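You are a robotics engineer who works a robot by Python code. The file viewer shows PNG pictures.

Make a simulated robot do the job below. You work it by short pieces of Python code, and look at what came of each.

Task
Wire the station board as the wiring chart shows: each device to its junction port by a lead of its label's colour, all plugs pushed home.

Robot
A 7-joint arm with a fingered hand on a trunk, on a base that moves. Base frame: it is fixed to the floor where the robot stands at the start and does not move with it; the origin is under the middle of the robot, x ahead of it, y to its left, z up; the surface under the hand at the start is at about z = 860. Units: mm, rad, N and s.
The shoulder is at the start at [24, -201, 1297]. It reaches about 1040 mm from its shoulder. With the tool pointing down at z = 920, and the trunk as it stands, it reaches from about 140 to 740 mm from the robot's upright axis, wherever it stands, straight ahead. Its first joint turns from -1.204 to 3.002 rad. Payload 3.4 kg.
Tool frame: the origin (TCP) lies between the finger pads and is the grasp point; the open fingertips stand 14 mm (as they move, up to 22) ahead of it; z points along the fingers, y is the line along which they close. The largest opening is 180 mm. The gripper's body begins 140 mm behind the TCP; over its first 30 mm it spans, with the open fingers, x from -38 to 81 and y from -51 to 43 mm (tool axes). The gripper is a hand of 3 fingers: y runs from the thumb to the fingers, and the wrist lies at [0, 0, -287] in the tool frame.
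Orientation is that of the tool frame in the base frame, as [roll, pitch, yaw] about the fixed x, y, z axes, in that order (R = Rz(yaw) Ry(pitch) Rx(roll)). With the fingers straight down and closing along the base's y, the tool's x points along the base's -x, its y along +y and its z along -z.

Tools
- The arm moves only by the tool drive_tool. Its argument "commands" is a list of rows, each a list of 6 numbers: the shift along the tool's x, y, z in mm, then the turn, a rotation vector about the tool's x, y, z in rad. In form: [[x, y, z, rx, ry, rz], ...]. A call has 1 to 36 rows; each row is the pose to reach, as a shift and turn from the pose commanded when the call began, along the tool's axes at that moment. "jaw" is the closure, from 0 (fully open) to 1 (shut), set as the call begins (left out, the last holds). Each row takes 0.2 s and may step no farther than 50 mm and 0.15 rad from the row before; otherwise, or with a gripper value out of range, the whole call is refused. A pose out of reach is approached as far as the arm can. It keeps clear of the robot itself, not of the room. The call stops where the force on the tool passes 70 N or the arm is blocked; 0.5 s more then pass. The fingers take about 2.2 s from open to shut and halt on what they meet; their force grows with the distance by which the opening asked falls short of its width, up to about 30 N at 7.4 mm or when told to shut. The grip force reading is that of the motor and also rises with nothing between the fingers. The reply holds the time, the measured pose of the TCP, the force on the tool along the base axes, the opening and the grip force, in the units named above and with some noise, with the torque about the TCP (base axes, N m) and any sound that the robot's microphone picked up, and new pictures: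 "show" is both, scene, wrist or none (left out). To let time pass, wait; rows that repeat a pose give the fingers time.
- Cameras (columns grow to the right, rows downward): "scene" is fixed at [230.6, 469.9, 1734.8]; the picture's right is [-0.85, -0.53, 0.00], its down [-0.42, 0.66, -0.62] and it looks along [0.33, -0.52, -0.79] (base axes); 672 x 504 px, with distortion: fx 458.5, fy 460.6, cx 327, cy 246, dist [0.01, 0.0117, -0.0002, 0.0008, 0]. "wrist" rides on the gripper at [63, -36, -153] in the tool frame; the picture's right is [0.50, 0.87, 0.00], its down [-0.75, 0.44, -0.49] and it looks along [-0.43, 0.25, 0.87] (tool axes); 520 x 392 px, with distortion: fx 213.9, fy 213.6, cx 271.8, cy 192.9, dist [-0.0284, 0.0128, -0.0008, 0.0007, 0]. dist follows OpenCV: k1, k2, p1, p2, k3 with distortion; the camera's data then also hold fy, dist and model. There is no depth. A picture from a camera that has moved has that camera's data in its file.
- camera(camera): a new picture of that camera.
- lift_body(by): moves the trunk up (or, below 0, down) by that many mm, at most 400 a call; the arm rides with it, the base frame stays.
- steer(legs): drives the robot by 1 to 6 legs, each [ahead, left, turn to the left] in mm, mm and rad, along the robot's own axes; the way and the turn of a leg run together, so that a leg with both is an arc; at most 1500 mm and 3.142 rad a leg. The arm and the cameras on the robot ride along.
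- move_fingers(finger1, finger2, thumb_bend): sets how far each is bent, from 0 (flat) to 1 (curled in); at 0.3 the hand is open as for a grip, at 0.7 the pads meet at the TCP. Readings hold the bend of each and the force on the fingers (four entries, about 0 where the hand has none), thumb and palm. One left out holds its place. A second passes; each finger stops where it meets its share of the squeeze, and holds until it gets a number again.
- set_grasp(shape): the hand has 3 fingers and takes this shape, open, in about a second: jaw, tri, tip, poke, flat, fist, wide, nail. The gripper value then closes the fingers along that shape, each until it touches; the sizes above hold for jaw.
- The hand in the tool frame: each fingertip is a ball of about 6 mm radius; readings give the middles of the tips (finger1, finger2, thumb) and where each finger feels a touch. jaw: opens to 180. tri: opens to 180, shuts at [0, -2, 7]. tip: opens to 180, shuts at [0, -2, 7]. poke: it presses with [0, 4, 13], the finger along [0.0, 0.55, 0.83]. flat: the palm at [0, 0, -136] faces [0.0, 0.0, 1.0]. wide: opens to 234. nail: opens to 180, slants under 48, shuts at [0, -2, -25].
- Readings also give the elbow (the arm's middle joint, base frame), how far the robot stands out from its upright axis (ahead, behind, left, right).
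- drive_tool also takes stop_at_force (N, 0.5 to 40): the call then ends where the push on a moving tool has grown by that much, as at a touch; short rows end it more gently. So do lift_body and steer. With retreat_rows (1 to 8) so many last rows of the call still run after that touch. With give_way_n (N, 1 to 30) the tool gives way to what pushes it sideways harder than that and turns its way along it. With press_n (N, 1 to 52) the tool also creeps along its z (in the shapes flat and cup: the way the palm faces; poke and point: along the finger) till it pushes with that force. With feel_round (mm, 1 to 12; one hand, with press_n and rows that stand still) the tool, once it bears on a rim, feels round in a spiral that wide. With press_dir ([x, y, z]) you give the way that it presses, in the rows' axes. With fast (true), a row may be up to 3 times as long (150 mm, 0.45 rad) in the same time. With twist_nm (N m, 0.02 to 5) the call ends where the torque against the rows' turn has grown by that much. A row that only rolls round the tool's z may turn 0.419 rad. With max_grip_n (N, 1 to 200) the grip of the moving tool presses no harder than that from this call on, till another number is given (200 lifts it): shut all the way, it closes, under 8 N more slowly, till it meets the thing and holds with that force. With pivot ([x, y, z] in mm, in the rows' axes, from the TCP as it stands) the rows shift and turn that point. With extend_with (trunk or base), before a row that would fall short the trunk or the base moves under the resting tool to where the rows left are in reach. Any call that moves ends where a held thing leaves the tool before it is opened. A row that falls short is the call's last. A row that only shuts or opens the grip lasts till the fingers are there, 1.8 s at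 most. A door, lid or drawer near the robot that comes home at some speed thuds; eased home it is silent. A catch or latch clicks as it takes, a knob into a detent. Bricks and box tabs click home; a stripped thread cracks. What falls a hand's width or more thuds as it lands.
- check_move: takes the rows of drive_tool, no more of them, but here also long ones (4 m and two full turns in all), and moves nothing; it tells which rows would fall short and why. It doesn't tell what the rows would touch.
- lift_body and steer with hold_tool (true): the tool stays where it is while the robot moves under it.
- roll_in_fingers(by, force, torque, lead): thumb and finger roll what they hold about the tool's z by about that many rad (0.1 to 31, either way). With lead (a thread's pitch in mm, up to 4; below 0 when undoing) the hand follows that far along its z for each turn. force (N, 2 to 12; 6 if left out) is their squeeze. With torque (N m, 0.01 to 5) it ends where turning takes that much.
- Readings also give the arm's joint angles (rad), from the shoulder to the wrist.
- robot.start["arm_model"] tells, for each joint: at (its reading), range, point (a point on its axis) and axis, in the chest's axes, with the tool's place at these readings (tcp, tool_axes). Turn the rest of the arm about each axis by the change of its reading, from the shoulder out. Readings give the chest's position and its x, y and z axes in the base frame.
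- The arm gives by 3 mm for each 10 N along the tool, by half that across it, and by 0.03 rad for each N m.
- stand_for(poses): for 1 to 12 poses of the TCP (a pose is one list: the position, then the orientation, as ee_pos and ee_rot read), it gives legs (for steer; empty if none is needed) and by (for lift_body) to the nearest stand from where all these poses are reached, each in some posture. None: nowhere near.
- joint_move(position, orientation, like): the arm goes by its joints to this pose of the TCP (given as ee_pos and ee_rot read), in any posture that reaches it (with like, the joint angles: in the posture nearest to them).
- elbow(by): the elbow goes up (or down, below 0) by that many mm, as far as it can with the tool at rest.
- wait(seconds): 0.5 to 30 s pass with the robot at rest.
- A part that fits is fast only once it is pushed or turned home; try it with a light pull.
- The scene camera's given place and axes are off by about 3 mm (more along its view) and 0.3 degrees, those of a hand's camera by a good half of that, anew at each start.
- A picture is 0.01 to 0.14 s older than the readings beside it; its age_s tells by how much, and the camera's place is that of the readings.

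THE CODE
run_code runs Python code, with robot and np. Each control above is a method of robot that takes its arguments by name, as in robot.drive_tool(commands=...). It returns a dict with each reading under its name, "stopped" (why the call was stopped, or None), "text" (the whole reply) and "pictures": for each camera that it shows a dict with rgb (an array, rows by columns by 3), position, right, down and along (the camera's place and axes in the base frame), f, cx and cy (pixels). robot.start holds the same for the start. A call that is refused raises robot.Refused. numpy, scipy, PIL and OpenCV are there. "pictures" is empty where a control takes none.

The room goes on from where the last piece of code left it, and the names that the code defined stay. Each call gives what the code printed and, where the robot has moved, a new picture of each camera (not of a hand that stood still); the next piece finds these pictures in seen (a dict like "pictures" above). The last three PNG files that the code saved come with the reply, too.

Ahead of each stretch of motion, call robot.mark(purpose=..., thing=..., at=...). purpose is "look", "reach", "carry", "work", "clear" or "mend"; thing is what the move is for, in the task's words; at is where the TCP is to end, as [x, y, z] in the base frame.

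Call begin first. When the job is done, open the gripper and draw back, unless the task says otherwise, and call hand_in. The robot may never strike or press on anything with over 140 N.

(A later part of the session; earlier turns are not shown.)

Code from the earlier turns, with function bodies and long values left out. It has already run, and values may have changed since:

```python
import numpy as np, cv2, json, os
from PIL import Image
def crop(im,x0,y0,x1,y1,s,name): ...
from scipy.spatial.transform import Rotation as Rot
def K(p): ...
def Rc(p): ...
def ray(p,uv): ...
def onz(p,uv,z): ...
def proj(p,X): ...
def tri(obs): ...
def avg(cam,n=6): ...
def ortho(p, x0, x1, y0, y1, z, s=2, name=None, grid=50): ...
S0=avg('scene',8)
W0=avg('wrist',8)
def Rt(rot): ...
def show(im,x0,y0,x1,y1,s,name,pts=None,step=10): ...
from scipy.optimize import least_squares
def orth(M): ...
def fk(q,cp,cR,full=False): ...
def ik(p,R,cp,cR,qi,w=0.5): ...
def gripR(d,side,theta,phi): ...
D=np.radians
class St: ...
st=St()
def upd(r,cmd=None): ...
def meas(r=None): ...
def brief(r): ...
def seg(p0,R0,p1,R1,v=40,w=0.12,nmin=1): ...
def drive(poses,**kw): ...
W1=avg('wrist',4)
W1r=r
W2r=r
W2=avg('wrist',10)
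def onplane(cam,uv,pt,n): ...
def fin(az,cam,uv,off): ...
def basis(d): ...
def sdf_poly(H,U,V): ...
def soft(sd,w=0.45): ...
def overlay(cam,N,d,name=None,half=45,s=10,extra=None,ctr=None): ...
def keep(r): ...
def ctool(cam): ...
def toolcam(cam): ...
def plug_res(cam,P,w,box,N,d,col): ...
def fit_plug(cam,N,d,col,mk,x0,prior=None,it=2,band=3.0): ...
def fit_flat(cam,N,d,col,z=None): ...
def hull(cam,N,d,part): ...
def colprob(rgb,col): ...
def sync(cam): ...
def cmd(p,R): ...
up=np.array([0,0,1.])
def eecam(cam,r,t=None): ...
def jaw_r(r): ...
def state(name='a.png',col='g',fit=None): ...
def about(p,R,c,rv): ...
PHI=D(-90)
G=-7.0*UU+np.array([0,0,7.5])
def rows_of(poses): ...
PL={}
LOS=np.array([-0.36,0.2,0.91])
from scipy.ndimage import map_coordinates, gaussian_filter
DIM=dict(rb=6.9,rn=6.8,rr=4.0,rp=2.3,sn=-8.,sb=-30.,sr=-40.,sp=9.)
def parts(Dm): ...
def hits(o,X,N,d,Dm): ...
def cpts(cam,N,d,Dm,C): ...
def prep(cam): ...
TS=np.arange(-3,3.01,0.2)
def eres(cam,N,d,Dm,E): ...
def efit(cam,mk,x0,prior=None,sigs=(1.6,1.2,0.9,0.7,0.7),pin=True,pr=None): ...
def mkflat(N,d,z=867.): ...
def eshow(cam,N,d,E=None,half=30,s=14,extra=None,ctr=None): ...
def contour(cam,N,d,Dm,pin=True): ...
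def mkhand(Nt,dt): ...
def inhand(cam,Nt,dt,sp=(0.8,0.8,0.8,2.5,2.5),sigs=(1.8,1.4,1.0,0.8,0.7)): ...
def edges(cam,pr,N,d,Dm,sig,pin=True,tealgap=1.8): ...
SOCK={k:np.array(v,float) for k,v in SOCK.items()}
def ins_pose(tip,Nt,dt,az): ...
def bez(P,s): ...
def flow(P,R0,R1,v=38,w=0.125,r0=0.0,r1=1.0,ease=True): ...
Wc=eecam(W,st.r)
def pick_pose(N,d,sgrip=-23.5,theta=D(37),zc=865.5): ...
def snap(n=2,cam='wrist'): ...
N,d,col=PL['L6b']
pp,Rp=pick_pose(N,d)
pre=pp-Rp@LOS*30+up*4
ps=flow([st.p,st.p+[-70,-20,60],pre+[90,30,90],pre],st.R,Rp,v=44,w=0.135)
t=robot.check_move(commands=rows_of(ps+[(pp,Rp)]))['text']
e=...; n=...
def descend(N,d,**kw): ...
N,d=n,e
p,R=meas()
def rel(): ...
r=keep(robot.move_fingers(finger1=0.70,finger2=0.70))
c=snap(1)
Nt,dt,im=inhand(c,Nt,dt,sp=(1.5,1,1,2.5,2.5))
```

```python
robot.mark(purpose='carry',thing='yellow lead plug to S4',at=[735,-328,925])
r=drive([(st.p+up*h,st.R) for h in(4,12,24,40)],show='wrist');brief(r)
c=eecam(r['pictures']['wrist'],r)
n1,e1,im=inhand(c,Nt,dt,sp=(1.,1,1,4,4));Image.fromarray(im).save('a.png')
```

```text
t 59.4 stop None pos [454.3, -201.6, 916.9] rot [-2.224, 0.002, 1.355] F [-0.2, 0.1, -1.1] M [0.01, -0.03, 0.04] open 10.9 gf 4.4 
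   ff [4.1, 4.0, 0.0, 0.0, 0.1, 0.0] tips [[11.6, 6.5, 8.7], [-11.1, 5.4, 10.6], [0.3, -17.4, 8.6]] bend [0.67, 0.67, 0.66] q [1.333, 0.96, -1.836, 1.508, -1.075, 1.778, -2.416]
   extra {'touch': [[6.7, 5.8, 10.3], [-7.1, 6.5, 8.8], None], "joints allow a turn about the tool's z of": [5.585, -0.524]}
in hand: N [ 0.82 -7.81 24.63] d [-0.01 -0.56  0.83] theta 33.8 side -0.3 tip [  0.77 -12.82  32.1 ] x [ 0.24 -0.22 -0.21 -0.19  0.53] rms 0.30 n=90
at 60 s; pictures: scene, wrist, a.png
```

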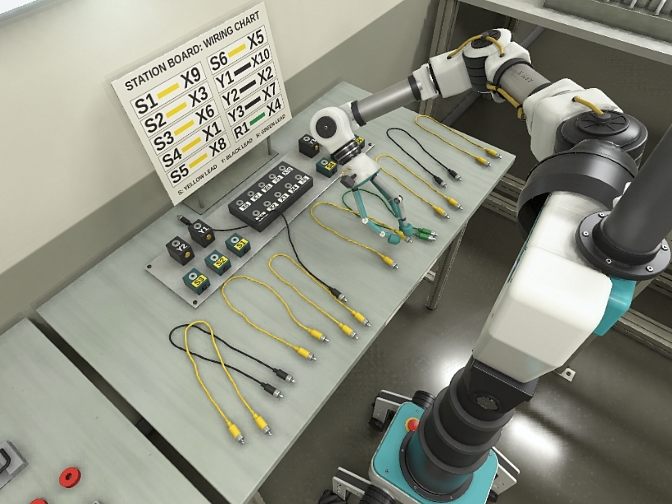

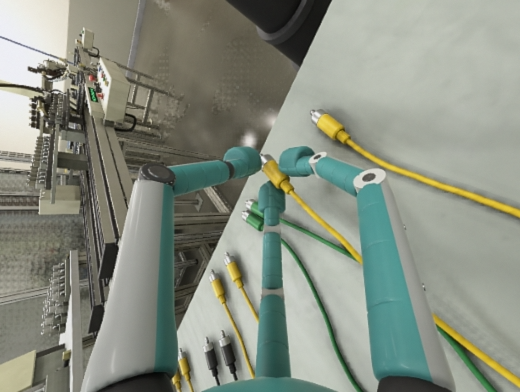

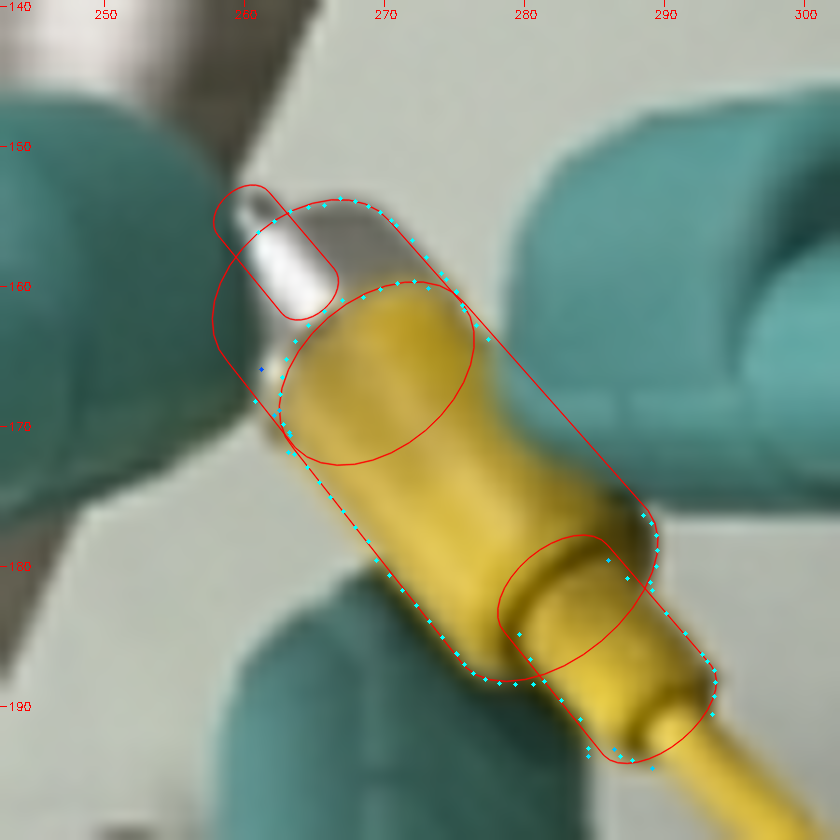

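```python
RING=dict(ro=9.,ri=2.7)
AN=np.arange(48)*2*np.pi/48
def ring_edges(cam,pr,C,sig,RG_=None,occ=None):
    RG_=RG_ or RING;out=[]
    for key,an in(('ro',AN),('ri',AN[::3])):
        u=np.c_[np.cos(an),np.sin(an),0*an];X=C+u*RG_[key];uv=proj(cam,X)
        t=proj(cam,X+np.cross(up,u)*.05)-uv;t/=np.linalg.norm(t,axis=1,keepdims=True);nn=np.c_[-t[:,1],t[:,0]]
        nn*=np.sign(((uv-proj(cam,C))*nn).sum(1))[:,None]
        P=uv[:,None,:]+nn[:,None,:]*TS[None,:,None]
        I=map_coordinates(pr[0][0],[P[...,1],P[...,0]],order=3,prefilter=False,mode='nearest')
        ch=np.hypot(*[map_coordinates(pr[0][i],[P[...,1],P[...,0]],order=3,prefilter=False,mode='nearest') for i in(1,2)])
        g=np.gradient(I,0.2,axis=1)*(-1 if key=='ro' else 1)
        pk=(g[:,1:-1]>=g[:,:-2])&(g[:,1:-1]>=g[:,2:])
        sc=np.where(pk,g[:,1:-1]*np.exp(-TS[1:-1]**2/2/sig**2),0);j=sc.argmax(1)+1;ii=np.arange(len(j))
        den=g[ii,j-1]-2*g[ii,j]+g[ii,j+1];tt=TS[j]+0.2*np.clip(0.5*(g[ii,j-1]-g[ii,j+1])/np.where(den<-1e-9,den,-1e-9),-1,1)
        jin=np.clip(j+(-8 if key=='ro' else 8),0,len(TS)-1)
        w=np.clip((sc.max(1)-3)/8,0,1)*(ch[ii,jin]<13)
        H,Wd=pr[1].shape;w*=(uv[:,0]>3)&(uv[:,0]<Wd-4)&(uv[:,1]>3)&(uv[:,1]<H-4)
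        if occ is not None: w*=map_coordinates(occ,[uv[:,1],uv[:,0]],order=1,mode='nearest')>1.5
        for i in np.nonzero(w>0)[0]: out.append((key=='ro',*u[i],*(uv[i]+nn[i]*tt[i]),*nn[i],w[i]))
    return np.array(out).reshape(-1,9)
def ring_res(cam,C,E,RG_=None):
    RG_=RG_ or RING;X=C+E[:,1:4]*np.where(E[:,:1]>0,RG_['ro'],RG_['ri'])
    return ((proj(cam,X)-E[:,4:6])*E[:,6:8]).sum(1)*np.sqrt(E[:,8])
def ring_fit(cam,pr,C,occ=None,search=3.0):
    C=np.array(C,float)
    if search:
        best=None;u=np.c_[np.cos(AN),np.sin(AN),0*AN]
        g=np.arange(-search,search+.1,0.75);O=np.array([[a,b,0] for a in g for b in g])
        def val(r_):
            uv=proj(cam,(C+O[:,None,:]+u[None]*r_).reshape(-1,3));v=map_coordinates(pr[0][0],[uv[:,1],uv[:,0]],order=3,prefilter=False,mode='nearest').reshape(len(O),-1)
            return v
        sc=np.clip(val(RING['ro']-1.2)-val(RING['ro']+1.2),-5,25).mean(1)+0.5*np.clip(val(5.5)-val(1.0),-5,25).mean(1)
        C=C+O[sc.argmax()]
    for sg in(1.3,0.9,0.7):
        E=ring_edges(cam,pr,C,sg,occ=occ)
        if len(E)<8:return None,E,9
        s=least_squares(lambda x:ring_res(cam,C+[x[0],x[1],0],E),[0,0],loss='soft_l1',f_scale=0.2);C=C+[*s.x,0]
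    return C,E,np.sqrt(np.mean(s.fun**2))
def rshow(cam,C,E,half=22,s=10):
    c=proj(cam,C);H,W_=cam['rgb'].shape[:2];x0=int(np.clip(c[0]-half,0,W_-2*half));y0=int(np.clip(c[1]-half,0,H-2*half))
    im=show(cam['rgb'],x0,y0,x0+2*half,y0+2*half,s,None,[c])
    for q in E: cv2.circle(im,tuple(int(round(v)) for v in (q[4:6]-[x0,y0]+.5)*s-.5),1,(255,0,0),-1)
    return im
WY1=Wc;pr=prep(Wc);ims=[]
for k in('S1','S2','Y2','Y1','X1','X2','X3','X4'):
    C,E,rms=ring_fit(Wc,pr,SOCK[k],search=6)
    s=least_squares(lambda x:ring_res(Wc,C+[x[0],x[1],0],E,dict(ro=x[2],ri=x[3])),[0,0,9,2.7],loss='soft_l1',f_scale=0.2)
    print(k,C,len(E),round(rms,2),s.x);ims.append(rshow(Wc,C,E,s=9))
Image.fromarray(np.vstack([np.hstack(ims[:4]),np.hstack(ims[4:])])).save('a.png')
```

```text
S1 [779.19  10.61 896.6 ] 64 0.29 [ 0.04 -0.04  8.96  2.99]
S2 [786.11  74.88 896.6 ] 64 0.32 [0.01 0.01 8.92 3.02]
Y2 [877.39  98.13 911.3 ] 64 0.27 [ 0.01 -0.03  9.17  2.92]
Y1 [870.48  32.57 911.3 ] 53 0.24 [ 0.03 -0.06  9.13  2.78]
X1 [786.02 -83.04 898.3 ] 64 0.33 [ 0.01 -0.04  9.26  2.98]
X2 [ 781.73 -123.61  898.3 ] 64 0.33 [-0.01 -0.04  9.2   3.16]
X3 [ 777.32 -163.98  898.3 ] 64 0.35 [ 0.06 -0.07  9.34  3.2 ]
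X4 [ 772.86 -204.77  898.3 ] 64 0.38 [ 0.06 -0.12  9.29  3.48]
at 60 s; pictures: a.png
```

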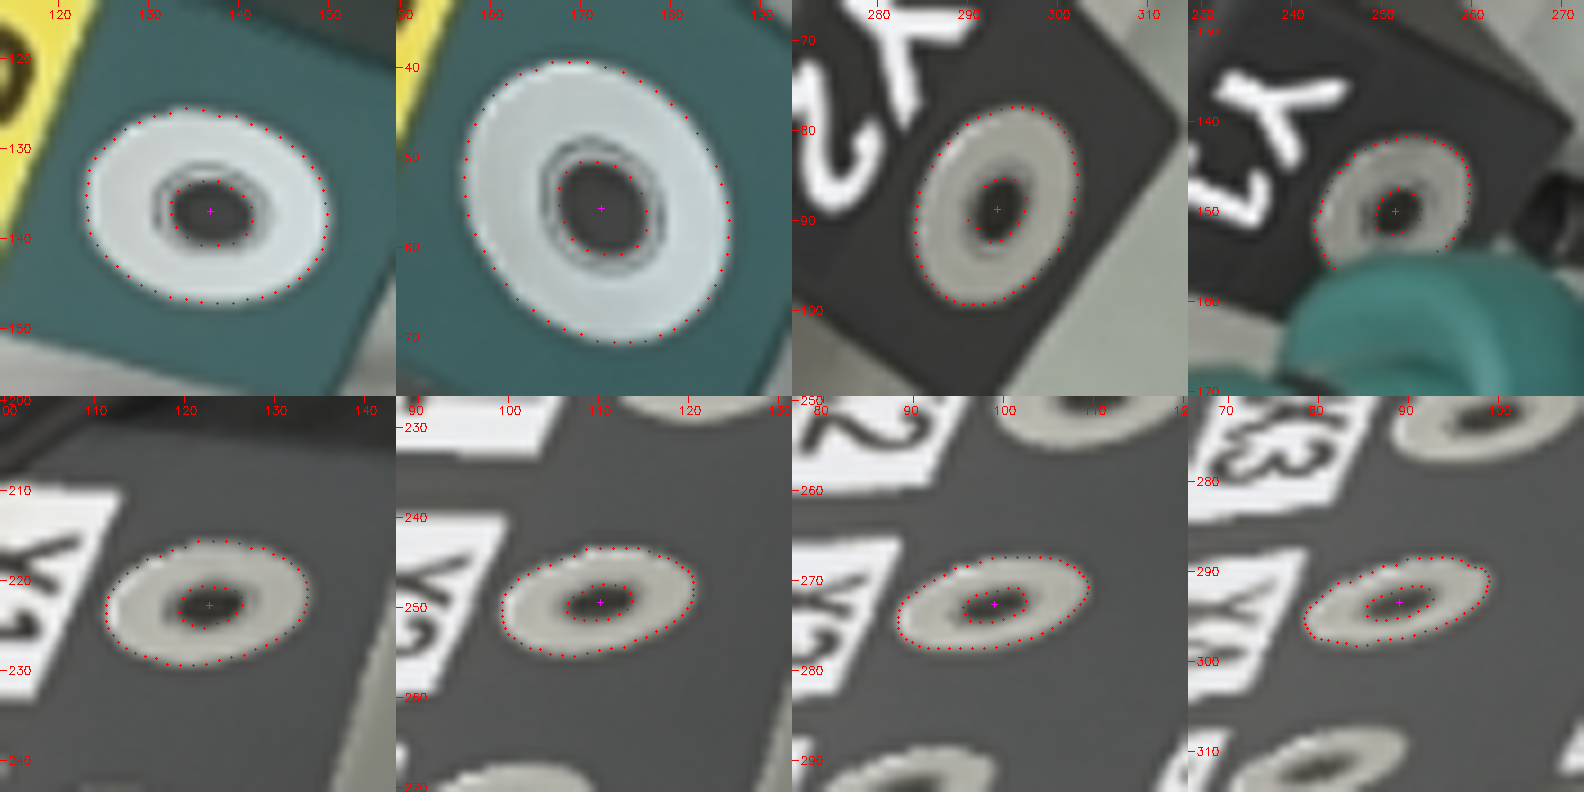

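```python
RING=dict(ro=9.05,ri=2.95)
OBS=[]
def add_view(name,cam,keys,search=4.5,scene=False,minn=40,maxrms=0.45):
    pr=prep(cam);o={};H,W_=cam['rgb'].shape[:2]
    for k in keys:
        if (SOCK[k]-cam['position'])@cam['along']<30: continue
        u=proj(cam,SOCK[k])
        if not(12<u[0]<W_-12 and 12<u[1]<H-12):continue
        C,E,rms=ring_fit(cam,pr,SOCK[k],search=search)
        if C is not None and len(E)>=minn and rms<maxrms and np.linalg.norm(C-SOCK[k])<9:o[k]=proj(cam,C)
    OBS.append(dict(name=name,cam={k:v for k,v in cam.items() if k!='rgb'},o=o,scene=scene));print(name,list(o));return o
add_view('S0',S0,SOCK,scene=True,maxrms=0.7)
add_view('W0',eecam(W0,robot.start),['S4','S5','S6','Y3','X5','X4','X3','X10','X9','X8','S1','S2'],maxrms=0.7)
add_view('W1',eecam(W1,W1r),['S4','S5','S6','Y3','X5','X4','X3','X10','X9','X8','S1','S2','S3','Y1','Y2'],maxrms=0.7)
add_view('W2',eecam(W2,W2r),['S4','X5','X10'],maxrms=0.6)
add_view('WY1',WY1,['S1','S2','Y1','Y2','X1','X2','X3','X4','X5','S4'],search=7.5,maxrms=0.6)
def layout(b):
    x,y,yaw,pX,vF,vB,zX,uS,pS,vS,zS,uY,pY,vY,zY,zR=b
    eu=np.array([np.sin(yaw),np.cos(yaw),0]);ev=np.array([np.cos(yaw),-np.sin(yaw),0]);o=np.array([x,y,0]);L={}
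    for i in range(5):
        L['X%d'%(i+1)]=o+eu*pX*(2-i)+up*zX;L['X%d'%(i+6)]=o+eu*pX*(2-i)+ev*vB+up*zX
    for i in range(3):
        L['S%d'%(i+1)]=o+eu*(uS+pS*i)+ev*vS+up*zS;L['S%d'%(i+4)]=o-eu*(uS+pS*i)+ev*vS+up*zS
    L['Y1']=o+eu*uY+ev*vY+up*zY;L['Y2']=o+eu*(uY+pY)+ev*vY+up*zY;L['Y3']=o-eu*uY+ev*vY+up*zY;L['R1']=o-eu*(uY+pY)+ev*vY+up*zR
    return L
def adj(cam,x):
    c=dict(cam);c['position']=cam['position']+x[:3];c['right'],c['down'],c['along']=(Rot.from_rotvec(x[3:]/1000).as_matrix()@Rc(cam)).T;return c
B0=np.array([777.4,-159.3,0.098,40,0,57,899,170,65,-15,896.6,202,65,75,911.5,911.5])
def bundle(b0,verbose=True):
    def F(y):
        L=layout(y[:16]);out=[[y[4]]]
        for v,x in zip(OBS,y[16:].reshape(-1,6)):
            c=adj(v['cam'],x);ks=list(v['o'])
            if ks: out.append(((proj(c,[L[k] for k in ks])-np.array([v['o'][k] for k in ks]))/0.15).ravel())
            out.append(x/np.array([4,4,4,6,6,6] if v['scene'] else [1.5,1.5,1.5,3.5,3.5,3.5]))
        return np.concatenate(out)
    s=least_squares(F,np.r_[b0,np.zeros(6*len(OBS))],loss='soft_l1',f_scale=1.5)
    L=layout(s.x[:16])
    for v,x in zip(OBS,s.x[16:].reshape(-1,6)):
        v['x']=x;c=adj(v['cam'],x)
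        if verbose:print(v['name'],x,{k:round(float(np.linalg.norm(proj(c,L[k])-v['o'][k])),2) for k in v['o']})
    print(s.x[:16].round(3).tolist());return s.x[:16]
Bd=bundle(B0)
```

```text
S0 ['S6', 'S5', 'S4', 'Y3', 'S1', 'S2', 'S3', 'Y1', 'Y2', 'X1', 'X2', 'X3', 'X4', 'X5', 'X6', 'X7', 'X8', 'X9', 'X10']
W0 ['S4', 'S5', 'S6', 'Y3', 'X5', 'X4', 'X3', 'X10', 'X9', 'X8', 'S1', 'S2']
W1 ['S4', 'S5', 'S6', 'Y3', 'X5', 'X4', 'X3', 'X10', 'X9', 'X8', 'S1', 'S2', 'S3', 'Y1', 'Y2']
W2 ['S4', 'X5', 'X10']
WY1 ['S1', 'S2', 'Y1', 'Y2', 'X1', 'X2', 'X3', 'X4', 'X5', 'S4']
S0 [ 2.18 -1.18  0.32  3.73 -1.37 -4.34] {'S6': 0.03, 'S5': 0.07, 'S4': 0.05, 'Y3': 0.04, 'S1': 0.08, 'S2': 0.06, 'S3': 0.08, 'Y1': 0.04, 'Y2': 0.09, 'X1': 0.05, 'X2': 0.08, 'X3': 0.08, 'X4': 0.02, 'X5': 0.05, 'X6': 0.09, 'X7': 0.02, 'X8': 0.04, 'X9': 0.11, 'X10': 0.01}
W0 [-0.39  0.09 -0.37 -1.44  1.52  0.01] {'S4': 0.09, 'S5': 0.05, 'S6': 0.0, 'Y3': 0.13, 'X5': 0.1, 'X4': 0.09, 'X3': 0.01, 'X10': 0.07, 'X9': 0.08, 'X8': 0.07, 'S1': 0.05, 'S2': 0.02}
W1 [-0.03  0.23  0.2  -0.87  1.13 -0.22] {'S4': 0.05, 'S5': 0.06, 'S6': 0.02, 'Y3': 0.03, 'X5': 0.07, 'X4': 0.02, 'X3': 0.12, 'X10': 0.07, 'X9': 0.06, 'X8': 0.05, 'S1': 0.08, 'S2': 0.01, 'S3': 0.06, 'Y1': 0.07, 'Y2': 0.05}
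W2 [ 0.36 -0.6   0.39 -1.27 -1.53 -1.22] {'S4': 0.01, 'X5': 0.02, 'X10': 0.02}
WY1 [-0.23  0.44 -0.27  4.9  -0.72  3.65] {'S1': 0.03, 'S2': 0.04, 'Y1': 0.04, 'Y2': 0.03, 'X1': 0.03, 'X2': 0.04, 'X3': 0.09, 'X4': 0.1, 'X5': 0.04, 'S4': 0.05}
[777.772, -159.502, 0.105, 40.052, 0.0, 56.268, 898.906, 170.196, 65.06, -16.072, 894.837, 202.365, 65.962, 71.985, 910.831, 936.345]
at 60 s; pictures: none, as the robot has not moved
```

```python
Bd[15]=911.3;SOCK=layout(Bd);USED=set()
def pnp(cam,tgt,verbose=True):
    pr=prep(cam);o={};H,W_=cam['rgb'].shape[:2];EE={}
    for k in SOCK:
        if k in USED or k=='R1' and tgt!='R1':continue
        v=SOCK[k]-cam['position']
        if v@cam['along']<40 or np.linalg.norm(v)>420:continue
        u=proj(cam,SOCK[k])
        if not(10<u[0]<W_-10 and 10<u[1]<H-10):continue
        C,E,rms=ring_fit(cam,pr,SOCK[k],search=3.75)
        if C is not None and len(E)>=(28 if k==tgt else 46) and rms<0.42 and np.linalg.norm(C-SOCK[k])<7:o[k]=proj(cam,C);EE[k]=(C,E)
    ks=list(o)
    if not ks: print('no rings');return cam,o,EE
    wt=np.array([0.08 if k==tgt and len(EE[k][1])>45 else 0.15 for k in ks])[:,None]
    s=least_squares(lambda x:np.r_[((proj(adj(cam,x),[SOCK[k] for k in ks])-np.array([o[k] for k in ks]))/wt).ravel(),x/[1.3,1.3,1.3,4,4,4]],np.zeros(6),loss='soft_l1',f_scale=1.5)
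    c=adj(cam,s.x)
    if verbose:print('pnp',s.x,{k:round(float(np.linalg.norm(proj(c,SOCK[k])-o[k])),2) for k in ks},'TCP shift',ctool(c)[0]-ctool(cam)[0])
    return c,o,EE
def hand_fit(cam,r,Nt,dt,delta=-0.6,sd=0.7):
    """in-hand pose; the axis is tied to the middle between the two pinching tips"""
    P=np.mean(r['fingertips'][:2],0);tc=toolcam(cam);mk=mkhand(Nt,dt)
    def prior(x):
        n,e=mk(x);nn=np.cross(e,[1.,0,0]);nn/=np.linalg.norm(nn);v=n-P;a=v-(v@e)*e
        return 0.6*np.array([a[0]/0.5,(a@nn-delta)/sd,x[2]/1.0,x[3]/4,x[4]/6])
    (n,e),x,E,rms=efit(tc,mk,np.zeros(5),prior=prior,sigs=(2.0,1.4,1.0,0.7),pin=False)
    nn=np.cross(e,[1.,0,0]);v=n-P;a=v-(v@e)*e
    print('in hand: N',n,'theta %.1f side %.1f'%(np.degrees(np.arctan2(-e[1],e[2])),np.degrees(np.arcsin(e[0]))),'tip',n+e*DIM['sp'],'off-pinch x %.1f n %.1f s %.1f'%(a[0],a@nn,-v@e),'rms %.2f n=%d'%(rms,len(E[0])))
    return n,e,E
def sight(tgt,Nt,dt,name='a.png'):
    r=st.r;cam=eecam(r['pictures']['wrist'],r) if r['pictures'] else snap(1)
    n,e,E=hand_fit(cam,r,Nt,dt);c,o,EE=pnp(cam,tgt)
    p,R=ctool(c);tip=p+R@(n+e*DIM['sp']);print('tip - socket',tip-SOCK[tgt],'pin dir',(R@e).round(3))
    im=eshow(c,p+R@n,R@e,E,half=36,s=13,extra=[proj(c,SOCK[tgt])],ctr=np.array([268,165]))
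    u=np.c_[np.cos(AN),np.sin(AN),0*AN]
    for rr in(9,3):
        h=(proj(c,SOCK[tgt]+u*rr)-[268-36,165-36]+.5)*13-.5;cv2.polylines(im,[np.round(h*16).astype(np.int32)],True,(255,0,255),1,cv2.LINE_AA,4)
    Image.fromarray(im).save(name);st.cam=c
    return n,e,p,R
Nt,dt,E=hand_fit(c,st.r,n1,e1)
st.p,st.R=meas();AZ=D(0)
ph,Rh=ins_pose(SOCK['S4']+up*12,Nt,dt,AZ)
ps=flow([st.p,st.p+[50,-20,70],ph+[-70,20,60],ph],st.R,Rh,r1=0.92)
t=robot.check_move(commands=rows_of(ps+[(ph-up*22,Rh)]))['text'];print(len(ps),t)
if 'every row is in reach' in t:
    robot.mark(purpose='carry',thing='yellow lead plug to S4',at=[float(v) for v in ph-up*21])
    r=drive(ps,show='wrist');brief(r)
    Nt,dt,pt,Rtl=sight('S4',Nt,dt)
```

```text
in hand: N [ 0.52 -7.78 25.58] theta 34.8 side 0.2 tip [  0.55 -12.92  32.97] off-pinch x 0.2 n -2.2 s -20.9 rms 0.31 n=89
15 every row is in reach
fingertips at the last pose, as now bent (base frame): [[746.0, -316.0, 915.0], [747.0, -338.0, 914.0], [726.0, -327.0, 902.0]]
t 66.0 stop None pos [734.2, -326.5, 939.3] rot [2.534, 0.003, 1.578] F [-0.5, 0.5, -0.9] M [0.04, 0.02, 0.0] open 10.9 gf 4.3 
   ff [4.1, 4.1, 0.1, 0.0, 0.1, 0.0] tips [[11.6, 6.5, 8.7], [-11.1, 5.4, 10.6], [0.3, -17.4, 8.6]] bend [0.67, 0.67, 0.66] q [1.497, 1.349, -1.716, 1.876, -2.061, 0.86, -2.428]
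   extra {'touch': [[5.7, 6.0, 10.2], [-7.3, 6.1, 9.2], None], "joints allow a turn about the tool's z of": [5.411, -0.524]}
in hand: N [ 0.18 -8.49 25.15] theta 38.1 side 0.0 tip [  0.19 -14.05  32.24] off-pinch x -0.1 n -1.8 s -21.1 rms 0.28 n=83
pnp [ 1.02  1.34 -1.61  1.68  0.01  0.95] {'X8': 0.0, 'X5': 0.09, 'X10': 0.1, 'S5': 0.03, 'S6': 0.03} TCP shift [ 1.08  1.63 -1.71]
tip - socket [-1.76  2.39  8.26] pin dir [-0.06 -0.   -1.  ]
at 66 s; pictures: scene, wrist, a.png
```

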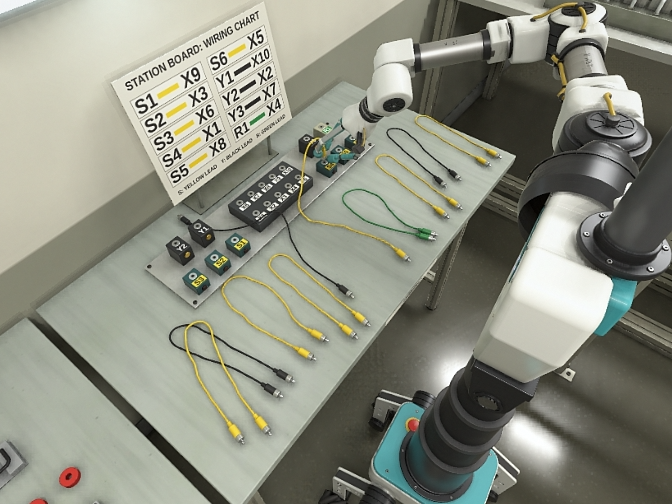

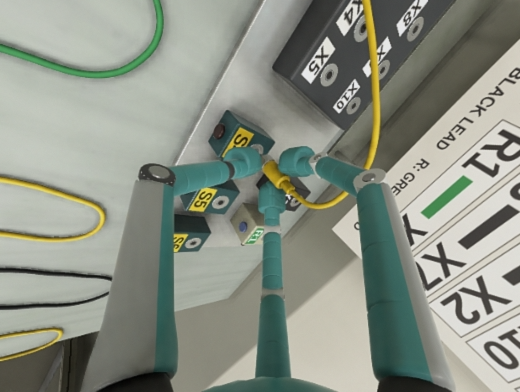

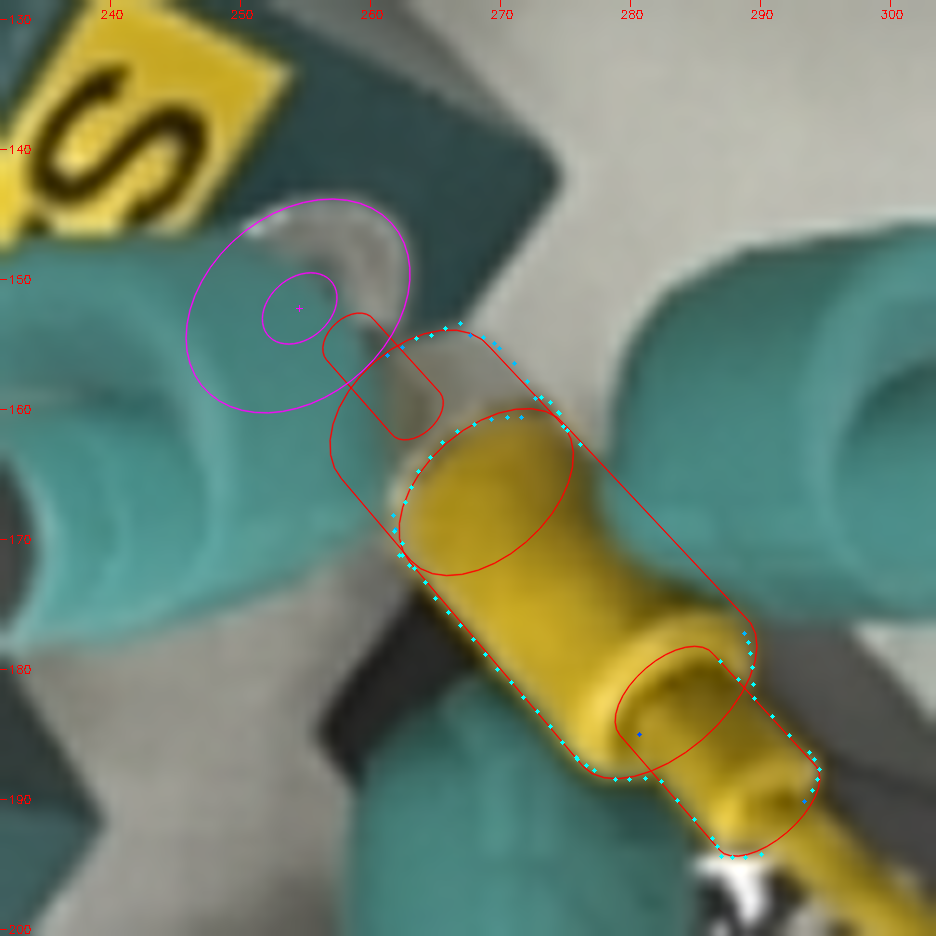

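```python
def goal(tgt,h,Nt,dt,pt,Rtl,az,dxy=(0,0)):
    """commanded pose that puts the pin's tip h over the socket, from the last sighting"""
    pg,Rg=ins_pose(SOCK[tgt]+[dxy[0],dxy[1],h],Nt,dt,az)
    return st.ps+(pg-pt),Rg@Rtl.T@st.Rs
st.ps,st.Rs=st.p.copy(),st.R.copy()
r=keep(robot.move_fingers(thumb_bend=0.669));brief(r)
g=lambda h:goal('S4',h,Nt,dt,pt,Rtl,AZ)
robot.mark(purpose='work',thing='yellow lead plug into S4',at=[float(v) for v in g(-9)[0]])
r=drive([g(6),g(4),g(2.5),g(1.5),g(0.5),g(-.5),g(-1.5),g(-2.5),g(-3.5)],stop_at_force=2.5,show='wrist');brief(r)
n1,e1,p1,R1=sight('S4',Nt,dt)
```

```text
t 69.7 stop None pos [734.3, -326.3, 939.8] rot [2.534, 0.003, 1.579] F [-0.1, 0.5, -1.1] M [-0.02, -0.04, -0.01] open 8.7 gf 4.4 
   ff [4.0, 4.1, 0.0, 0.0, 0.0, 0.0] tips [[11.6, 6.5, 8.7], [-11.1, 5.4, 10.6], [0.8, -15.1, 7.1]] bend [0.67, 0.67, 0.66] q [1.497, 1.349, -1.716, 1.876, -2.063, 0.86, -2.426]
   extra {'mean force': [-0.05, -0.09, -0.13], 'touch': [[7.3, 5.9, 10.3], [-7.5, 5.9, 8.6], None]}
t 72.1 stop stopped in row 8: the force on the tool changed by as much as was asked; the commanded pose now lies on the row's line, as far along as the tool got pos [735.4, -328.3, 931.4] rot [2.48, 0.001, 1.569] F [-0.4, 0.5, 1.7] M [-0.02, 0.02, 0.01] open 9.6 gf 4.2 
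   ff [4.5, 4.3, 0.0, 0.0, 0.1, 0.0] tips [[11.5, 7.0, 9.3], [-10.5, 7.0, 10.6], [0.8, -15.1, 7.1]] bend [0.67, 0.66, 0.66] q [1.468, 1.367, -1.716, 1.902, -2.152, 0.806, -2.353]
   extra {'touch': [[6.7, 7.0, 9.5], [-7.2, 6.7, 9.0], None], "joints allow a turn about the tool's z of": [5.411, -0.698], 'stopped in row 8': "the force on the tool changed by as much as was asked; the commanded pose now lies on the row's line, as far along as the tool got"}
in hand: N [-0.25 -7.38 25.8 ] theta 38.4 side -0.4 tip [ -0.31 -12.96  32.85] off-pinch x -0.6 n -1.4 s -21.4 rms 0.28 n=86
pnp [ 0.27  0.43 -0.23  1.09 -0.    0.37] {'X8': 0.08, 'X5': 0.16, 'X10': 0.08, 'S4': 0.35, 'S5': 0.09, 'S6': 0.05} TCP shift [ 0.29  0.59 -0.3 ]
tip - socket [ 1.73 -0.96  2.38] pin dir [-0.01 -0.01 -1.  ]
at 72 s; pictures: scene, wrist, a.png
```

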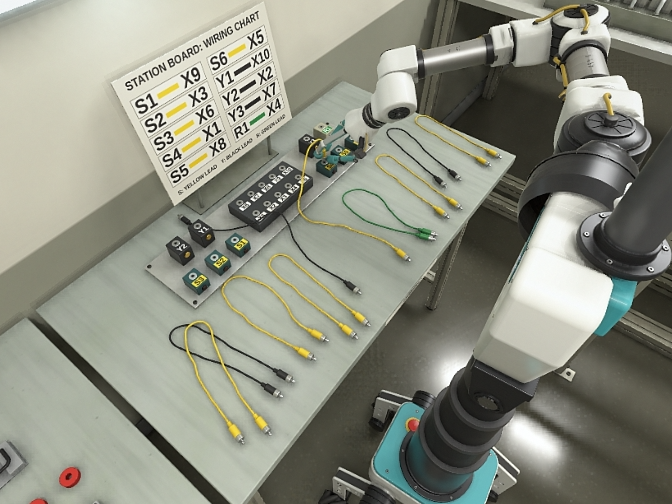

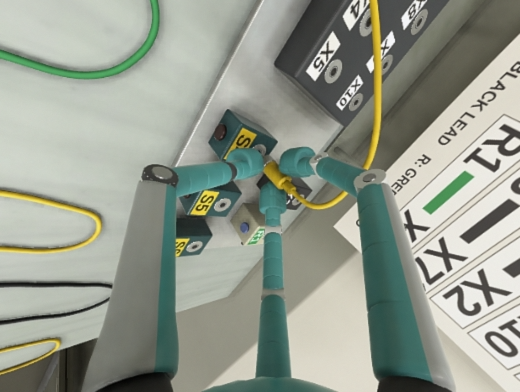

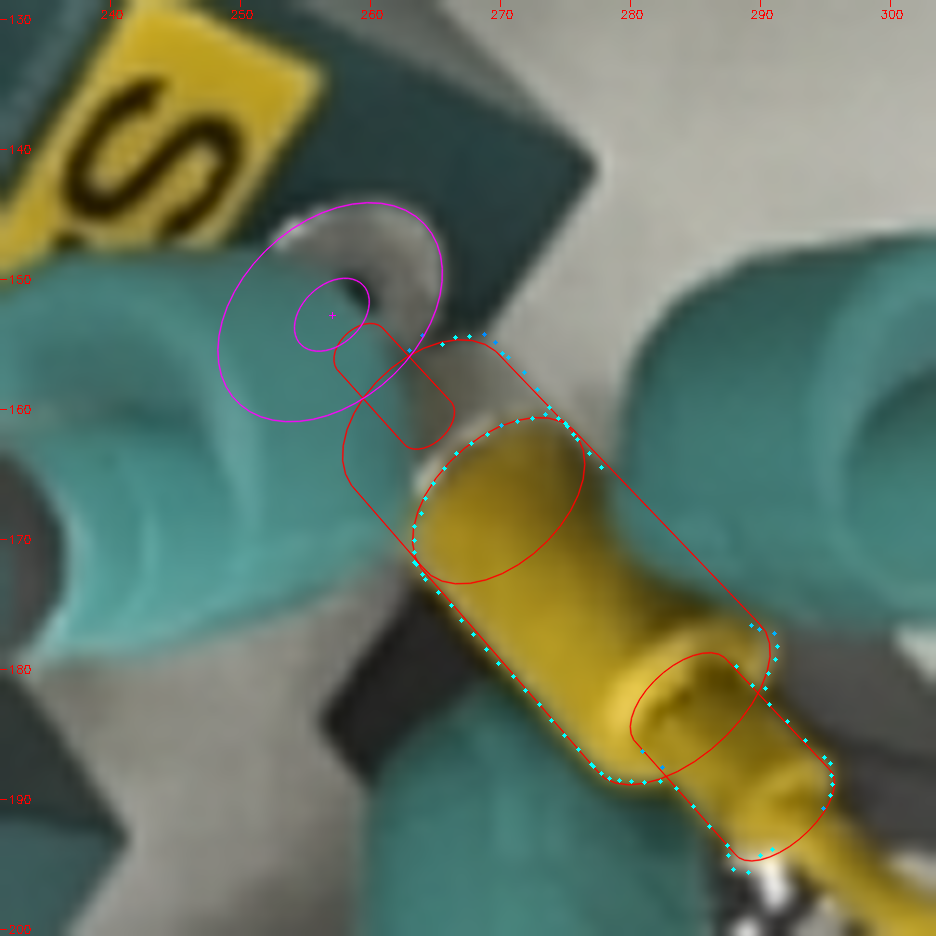

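```python
DIM['sp']=10.
st.p,st.R=meas();pa,Ra=st.p.copy(),st.R.copy();sh=np.array([-3.1,1.9,0])
r=drive([(pa+up*2.5,Ra),(pa+sh+up*2.5,Ra)]+[(pa+sh+up*h,Ra) for h in(1.5,0.5,-.5,-1.5,-2.5,-3.5,-4.5,-5.5)],stop_at_force=2.5,show='wrist');brief(r)
print(meas()[0]-pa)
n1,e1,p1,R1=sight('S4',n1,e1)
```

```text
t 77.4 stop stopped in row 10: the force on the tool changed by as much as was asked; the commanded pose now lies on the row's line, as far along as the tool got pos [732.1, -326.1, 930.2] rot [2.48, 0.001, 1.569] F [-0.3, 1.1, 0.2] M [-0.01, 0.02, 0.03] open 9.1 gf 3.8 
   ff [4.3, 4.3, 0.0, 0.0, 0.0, 0.0] tips [[11.5, 6.7, 9.5], [-10.5, 7.0, 10.6], [0.8, -15.1, 7.1]] bend [0.67, 0.66, 0.66] q [1.461, 1.368, -1.712, 1.915, -2.164, 0.81, -2.339]
   extra {'touch': [[7.0, 7.2, 9.6], [-7.2, 7.1, 8.6], None], "joints allow a turn about the tool's z of": [5.411, -0.698], 'stopped in row 10': "the force on the tool changed by as much as was asked; the commanded pose now lies on the row's line, as far along as the tool got"}
[-3.3  2.2 -1.2]
in hand: N [-0.61 -7.15 25.76] theta 37.6 side -1.6 tip [ -0.88 -13.24  33.68] off-pinch x -0.5 n -1.5 s -21.0 rms 0.25 n=79
pnp [ 0.16  0.6  -0.9   0.94 -0.03  0.46] {'X8': 0.03, 'X5': 0.06, 'X10': 0.06, 'S5': 0.07, 'S6': 0.07} TCP shift [ 0.19  0.74 -0.96]
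tip - socket [-1.37  0.81 -0.31] pin dir [ 0.01 -0.03 -1.  ]
at 78 s; pictures: scene, wrist, a.png
```

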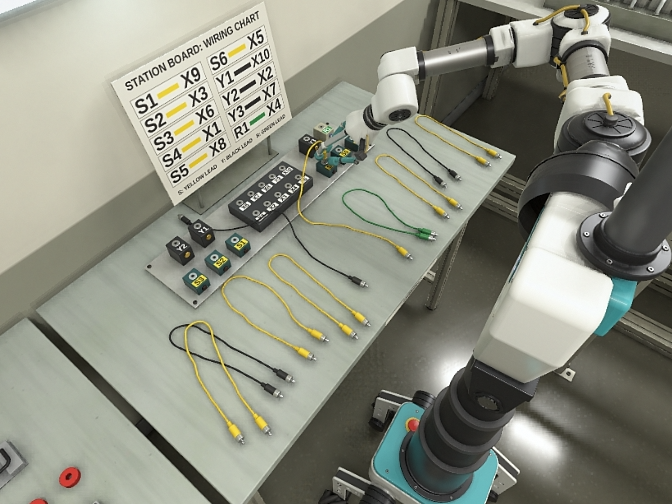

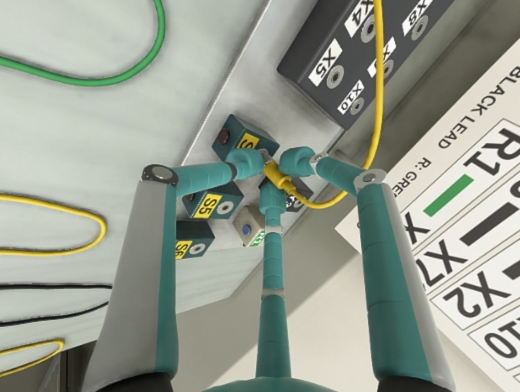

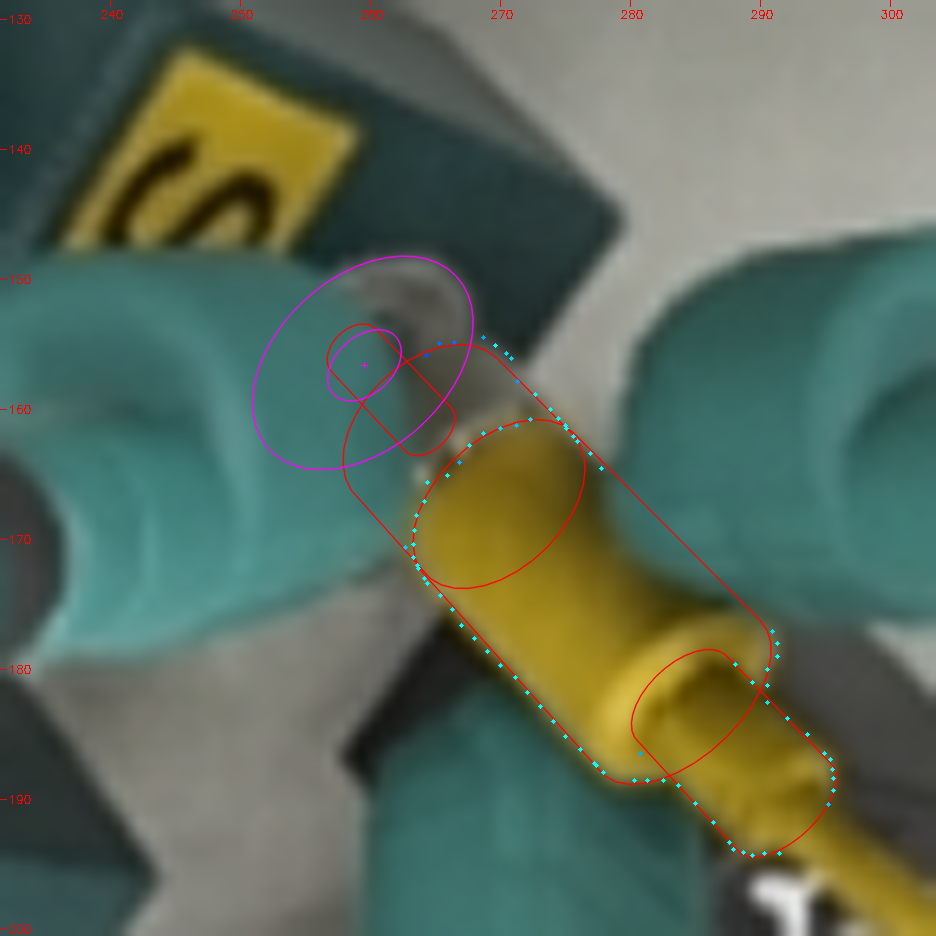

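```python
st.p,st.R=meas();pb=st.p.copy()
r=drive([(pb-up*h,st.R) for h in np.arange(1,14.1,1.)],stop_at_force=7,show='wrist');print(r['text'])
print(meas()[0]-pa)
n1,e1,p1,R1=sight('S4',n1,e1)
```

```text
time: 83.0
ee_pos: [732.4, -327.8, 917.0]
ee_rot: [2.478, 0.001, 1.569]
force: [0.3, -0.2, 4.4]
moment: [0.0, -0.04, 0.01]
opening: 8.0
grip_force: 3.8
shape: fingers
bend: [0.68, 0.68, 0.66]
finger forces: [3.1, 3.4, 0.0, 0.1, 0.9, 0.0]
fingertips: [[8.0, 6.4, 9.3], [-8.8, 7.1, 9.9], [0.8, -15.1, 7.1]]
touch: [[7.4, 7.2, 8.1], [-7.2, 6.3, 9.1], [0.6, -15.7, 14.0]]
joint angles: [1.435, 1.36, -1.719, 1.904, -2.196, 0.785, -2.316]
elbow: [285.4, -519.4, 1272.2]
joints allow a turn about the tool's z of: [5.411, -0.698]
trunk travel left (down, up): [-402.0, 140.0]
robot x, y, heading: [153.8, 51.1, 0.001]
stands out: [601.0, 279.0, 258.0, 649.0]
chest position: [157.4, 43.8, 1296.8]
chest axes: [[0.9999, 0.0001, -0.0158], [0.0, 1.0, 0.0054], [0.0158, -0.0054, 0.9999]]
[ -3.    0.5 -14.4]
in hand: N [ 1.82 -6.98 25.58] theta 39.5 side 5.0 tip [  2.68 -13.32  33.26] off-pinch x 0.4 n -0.4 s -21.2 rms 0.29 n=34
pnp [-0.48  2.02 -0.72  0.93 -0.34  0.13] {'X8': 0.02, 'X4': 0.06, 'X5': 0.09, 'X10': 0.11, 'S5': 0.09, 'S6': 0.04} TCP shift [-0.43  2.13 -0.74]
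tip - socket [ -1.93   4.06 -12.98] pin dir [-0.03  0.09 -1.  ]
at 83 s; pictures: scene, wrist, a.png
```

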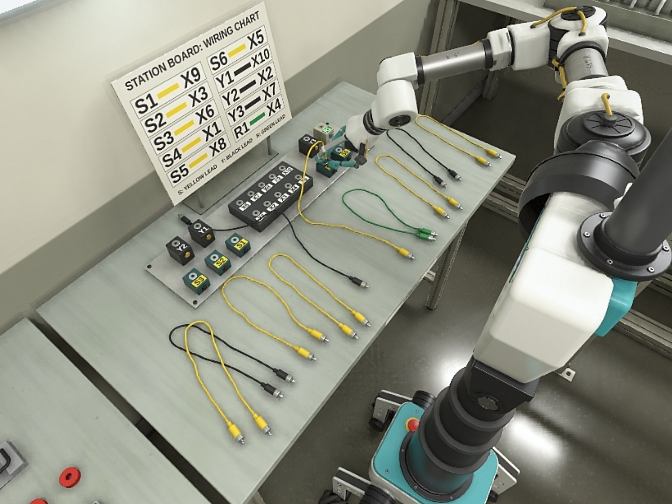

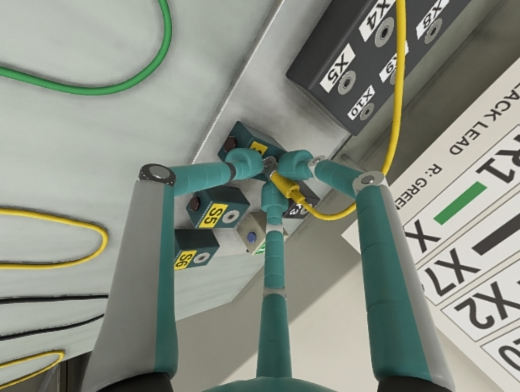

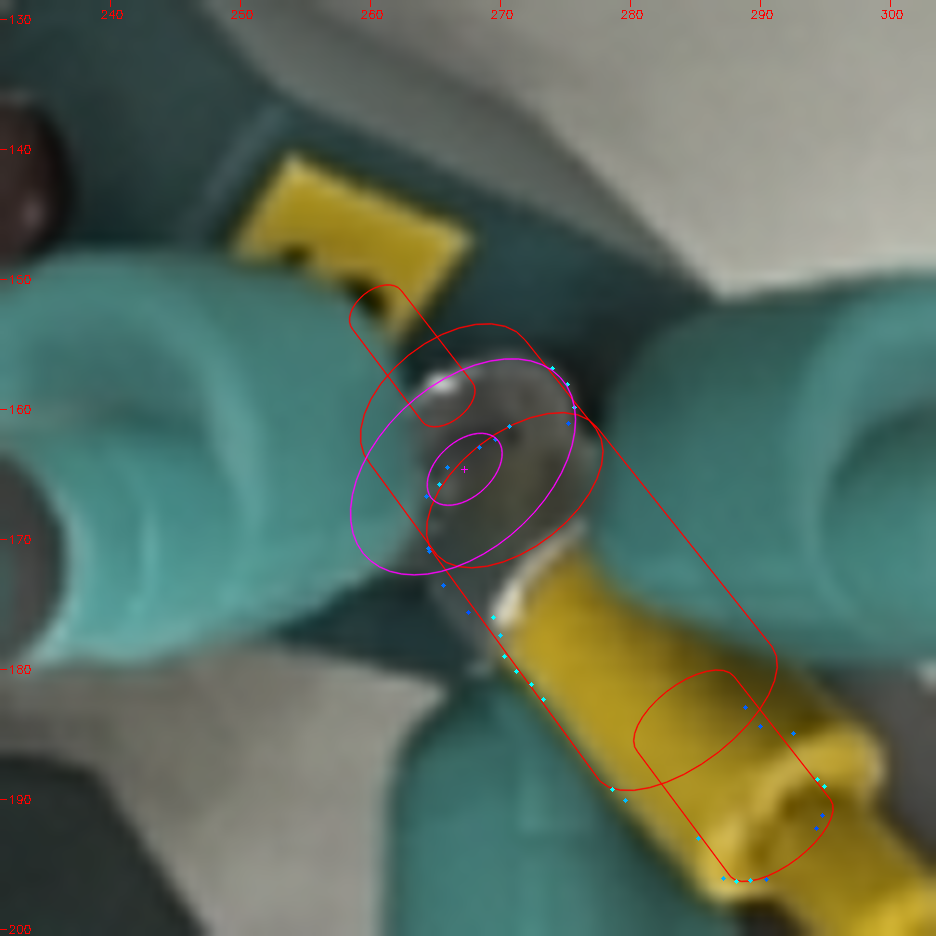

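```python
c=st.cam;W=avg('wrist',4);c=dict(c);c['rgb']=W['rgb']
def mkup(C):
    def mk(x):
        e=np.array([x[3]/30,x[4]/30,-1.]);e/=np.linalg.norm(e);return C+x[:3],e
    return mk
best=[]
for h in(4,6,8,10):
    (n,e),x,E,rms=efit(c,mkup(SOCK['S4']+up*h),np.zeros(5),prior=lambda x:np.r_[x[:2]/0.3,x[2]/10,x[3:]/3],pin=False);print(h,n-SOCK['S4'],e,rms,len(E[0]))
    best.append((len(E[0]),n,e,E))
_,n,e,E=max(best,key=lambda b:b[0])
S=avg('scene',6)
Image.fromarray(np.hstack([eshow(c,n,e,E,half=36,s=12),eshow(adj(S,OBS[0]['x']),n,e,None,half=24,s=18)])).save('a.png')
p,R=ctool(c);print('tips rel socket',np.array(st.r['fingertips'])@R.T+p-SOCK['S4'],np.array(st.r['touch'])@R.T+p-SOCK['S4'])
```

```text
4 [-0.    0.29  5.14] [ 0.01 -0.02 -1.  ] 0.33868053601198717 72
6 [-0.04  0.01  6.67] [ 0.01 -0.03 -1.  ] 0.21527254118429343 73
8 [-0.04  0.    6.68] [ 0.01 -0.03 -1.  ] 0.2195718612094168 73
10 [-0.    0.02 10.35] [-0.01 -0.02 -1.  ] 0.40198766969401334 50
tips rel socket [[ -1.16   9.38  18.04]
 [ -0.27  -7.42  18.  ]
 [-19.46   2.21   6.53]] [[ -1.27   8.78  19.48]
 [ -1.39  -5.82  18.14]
 [-15.68   2.     0.72]]
at 89 s; pictures: a.png
```

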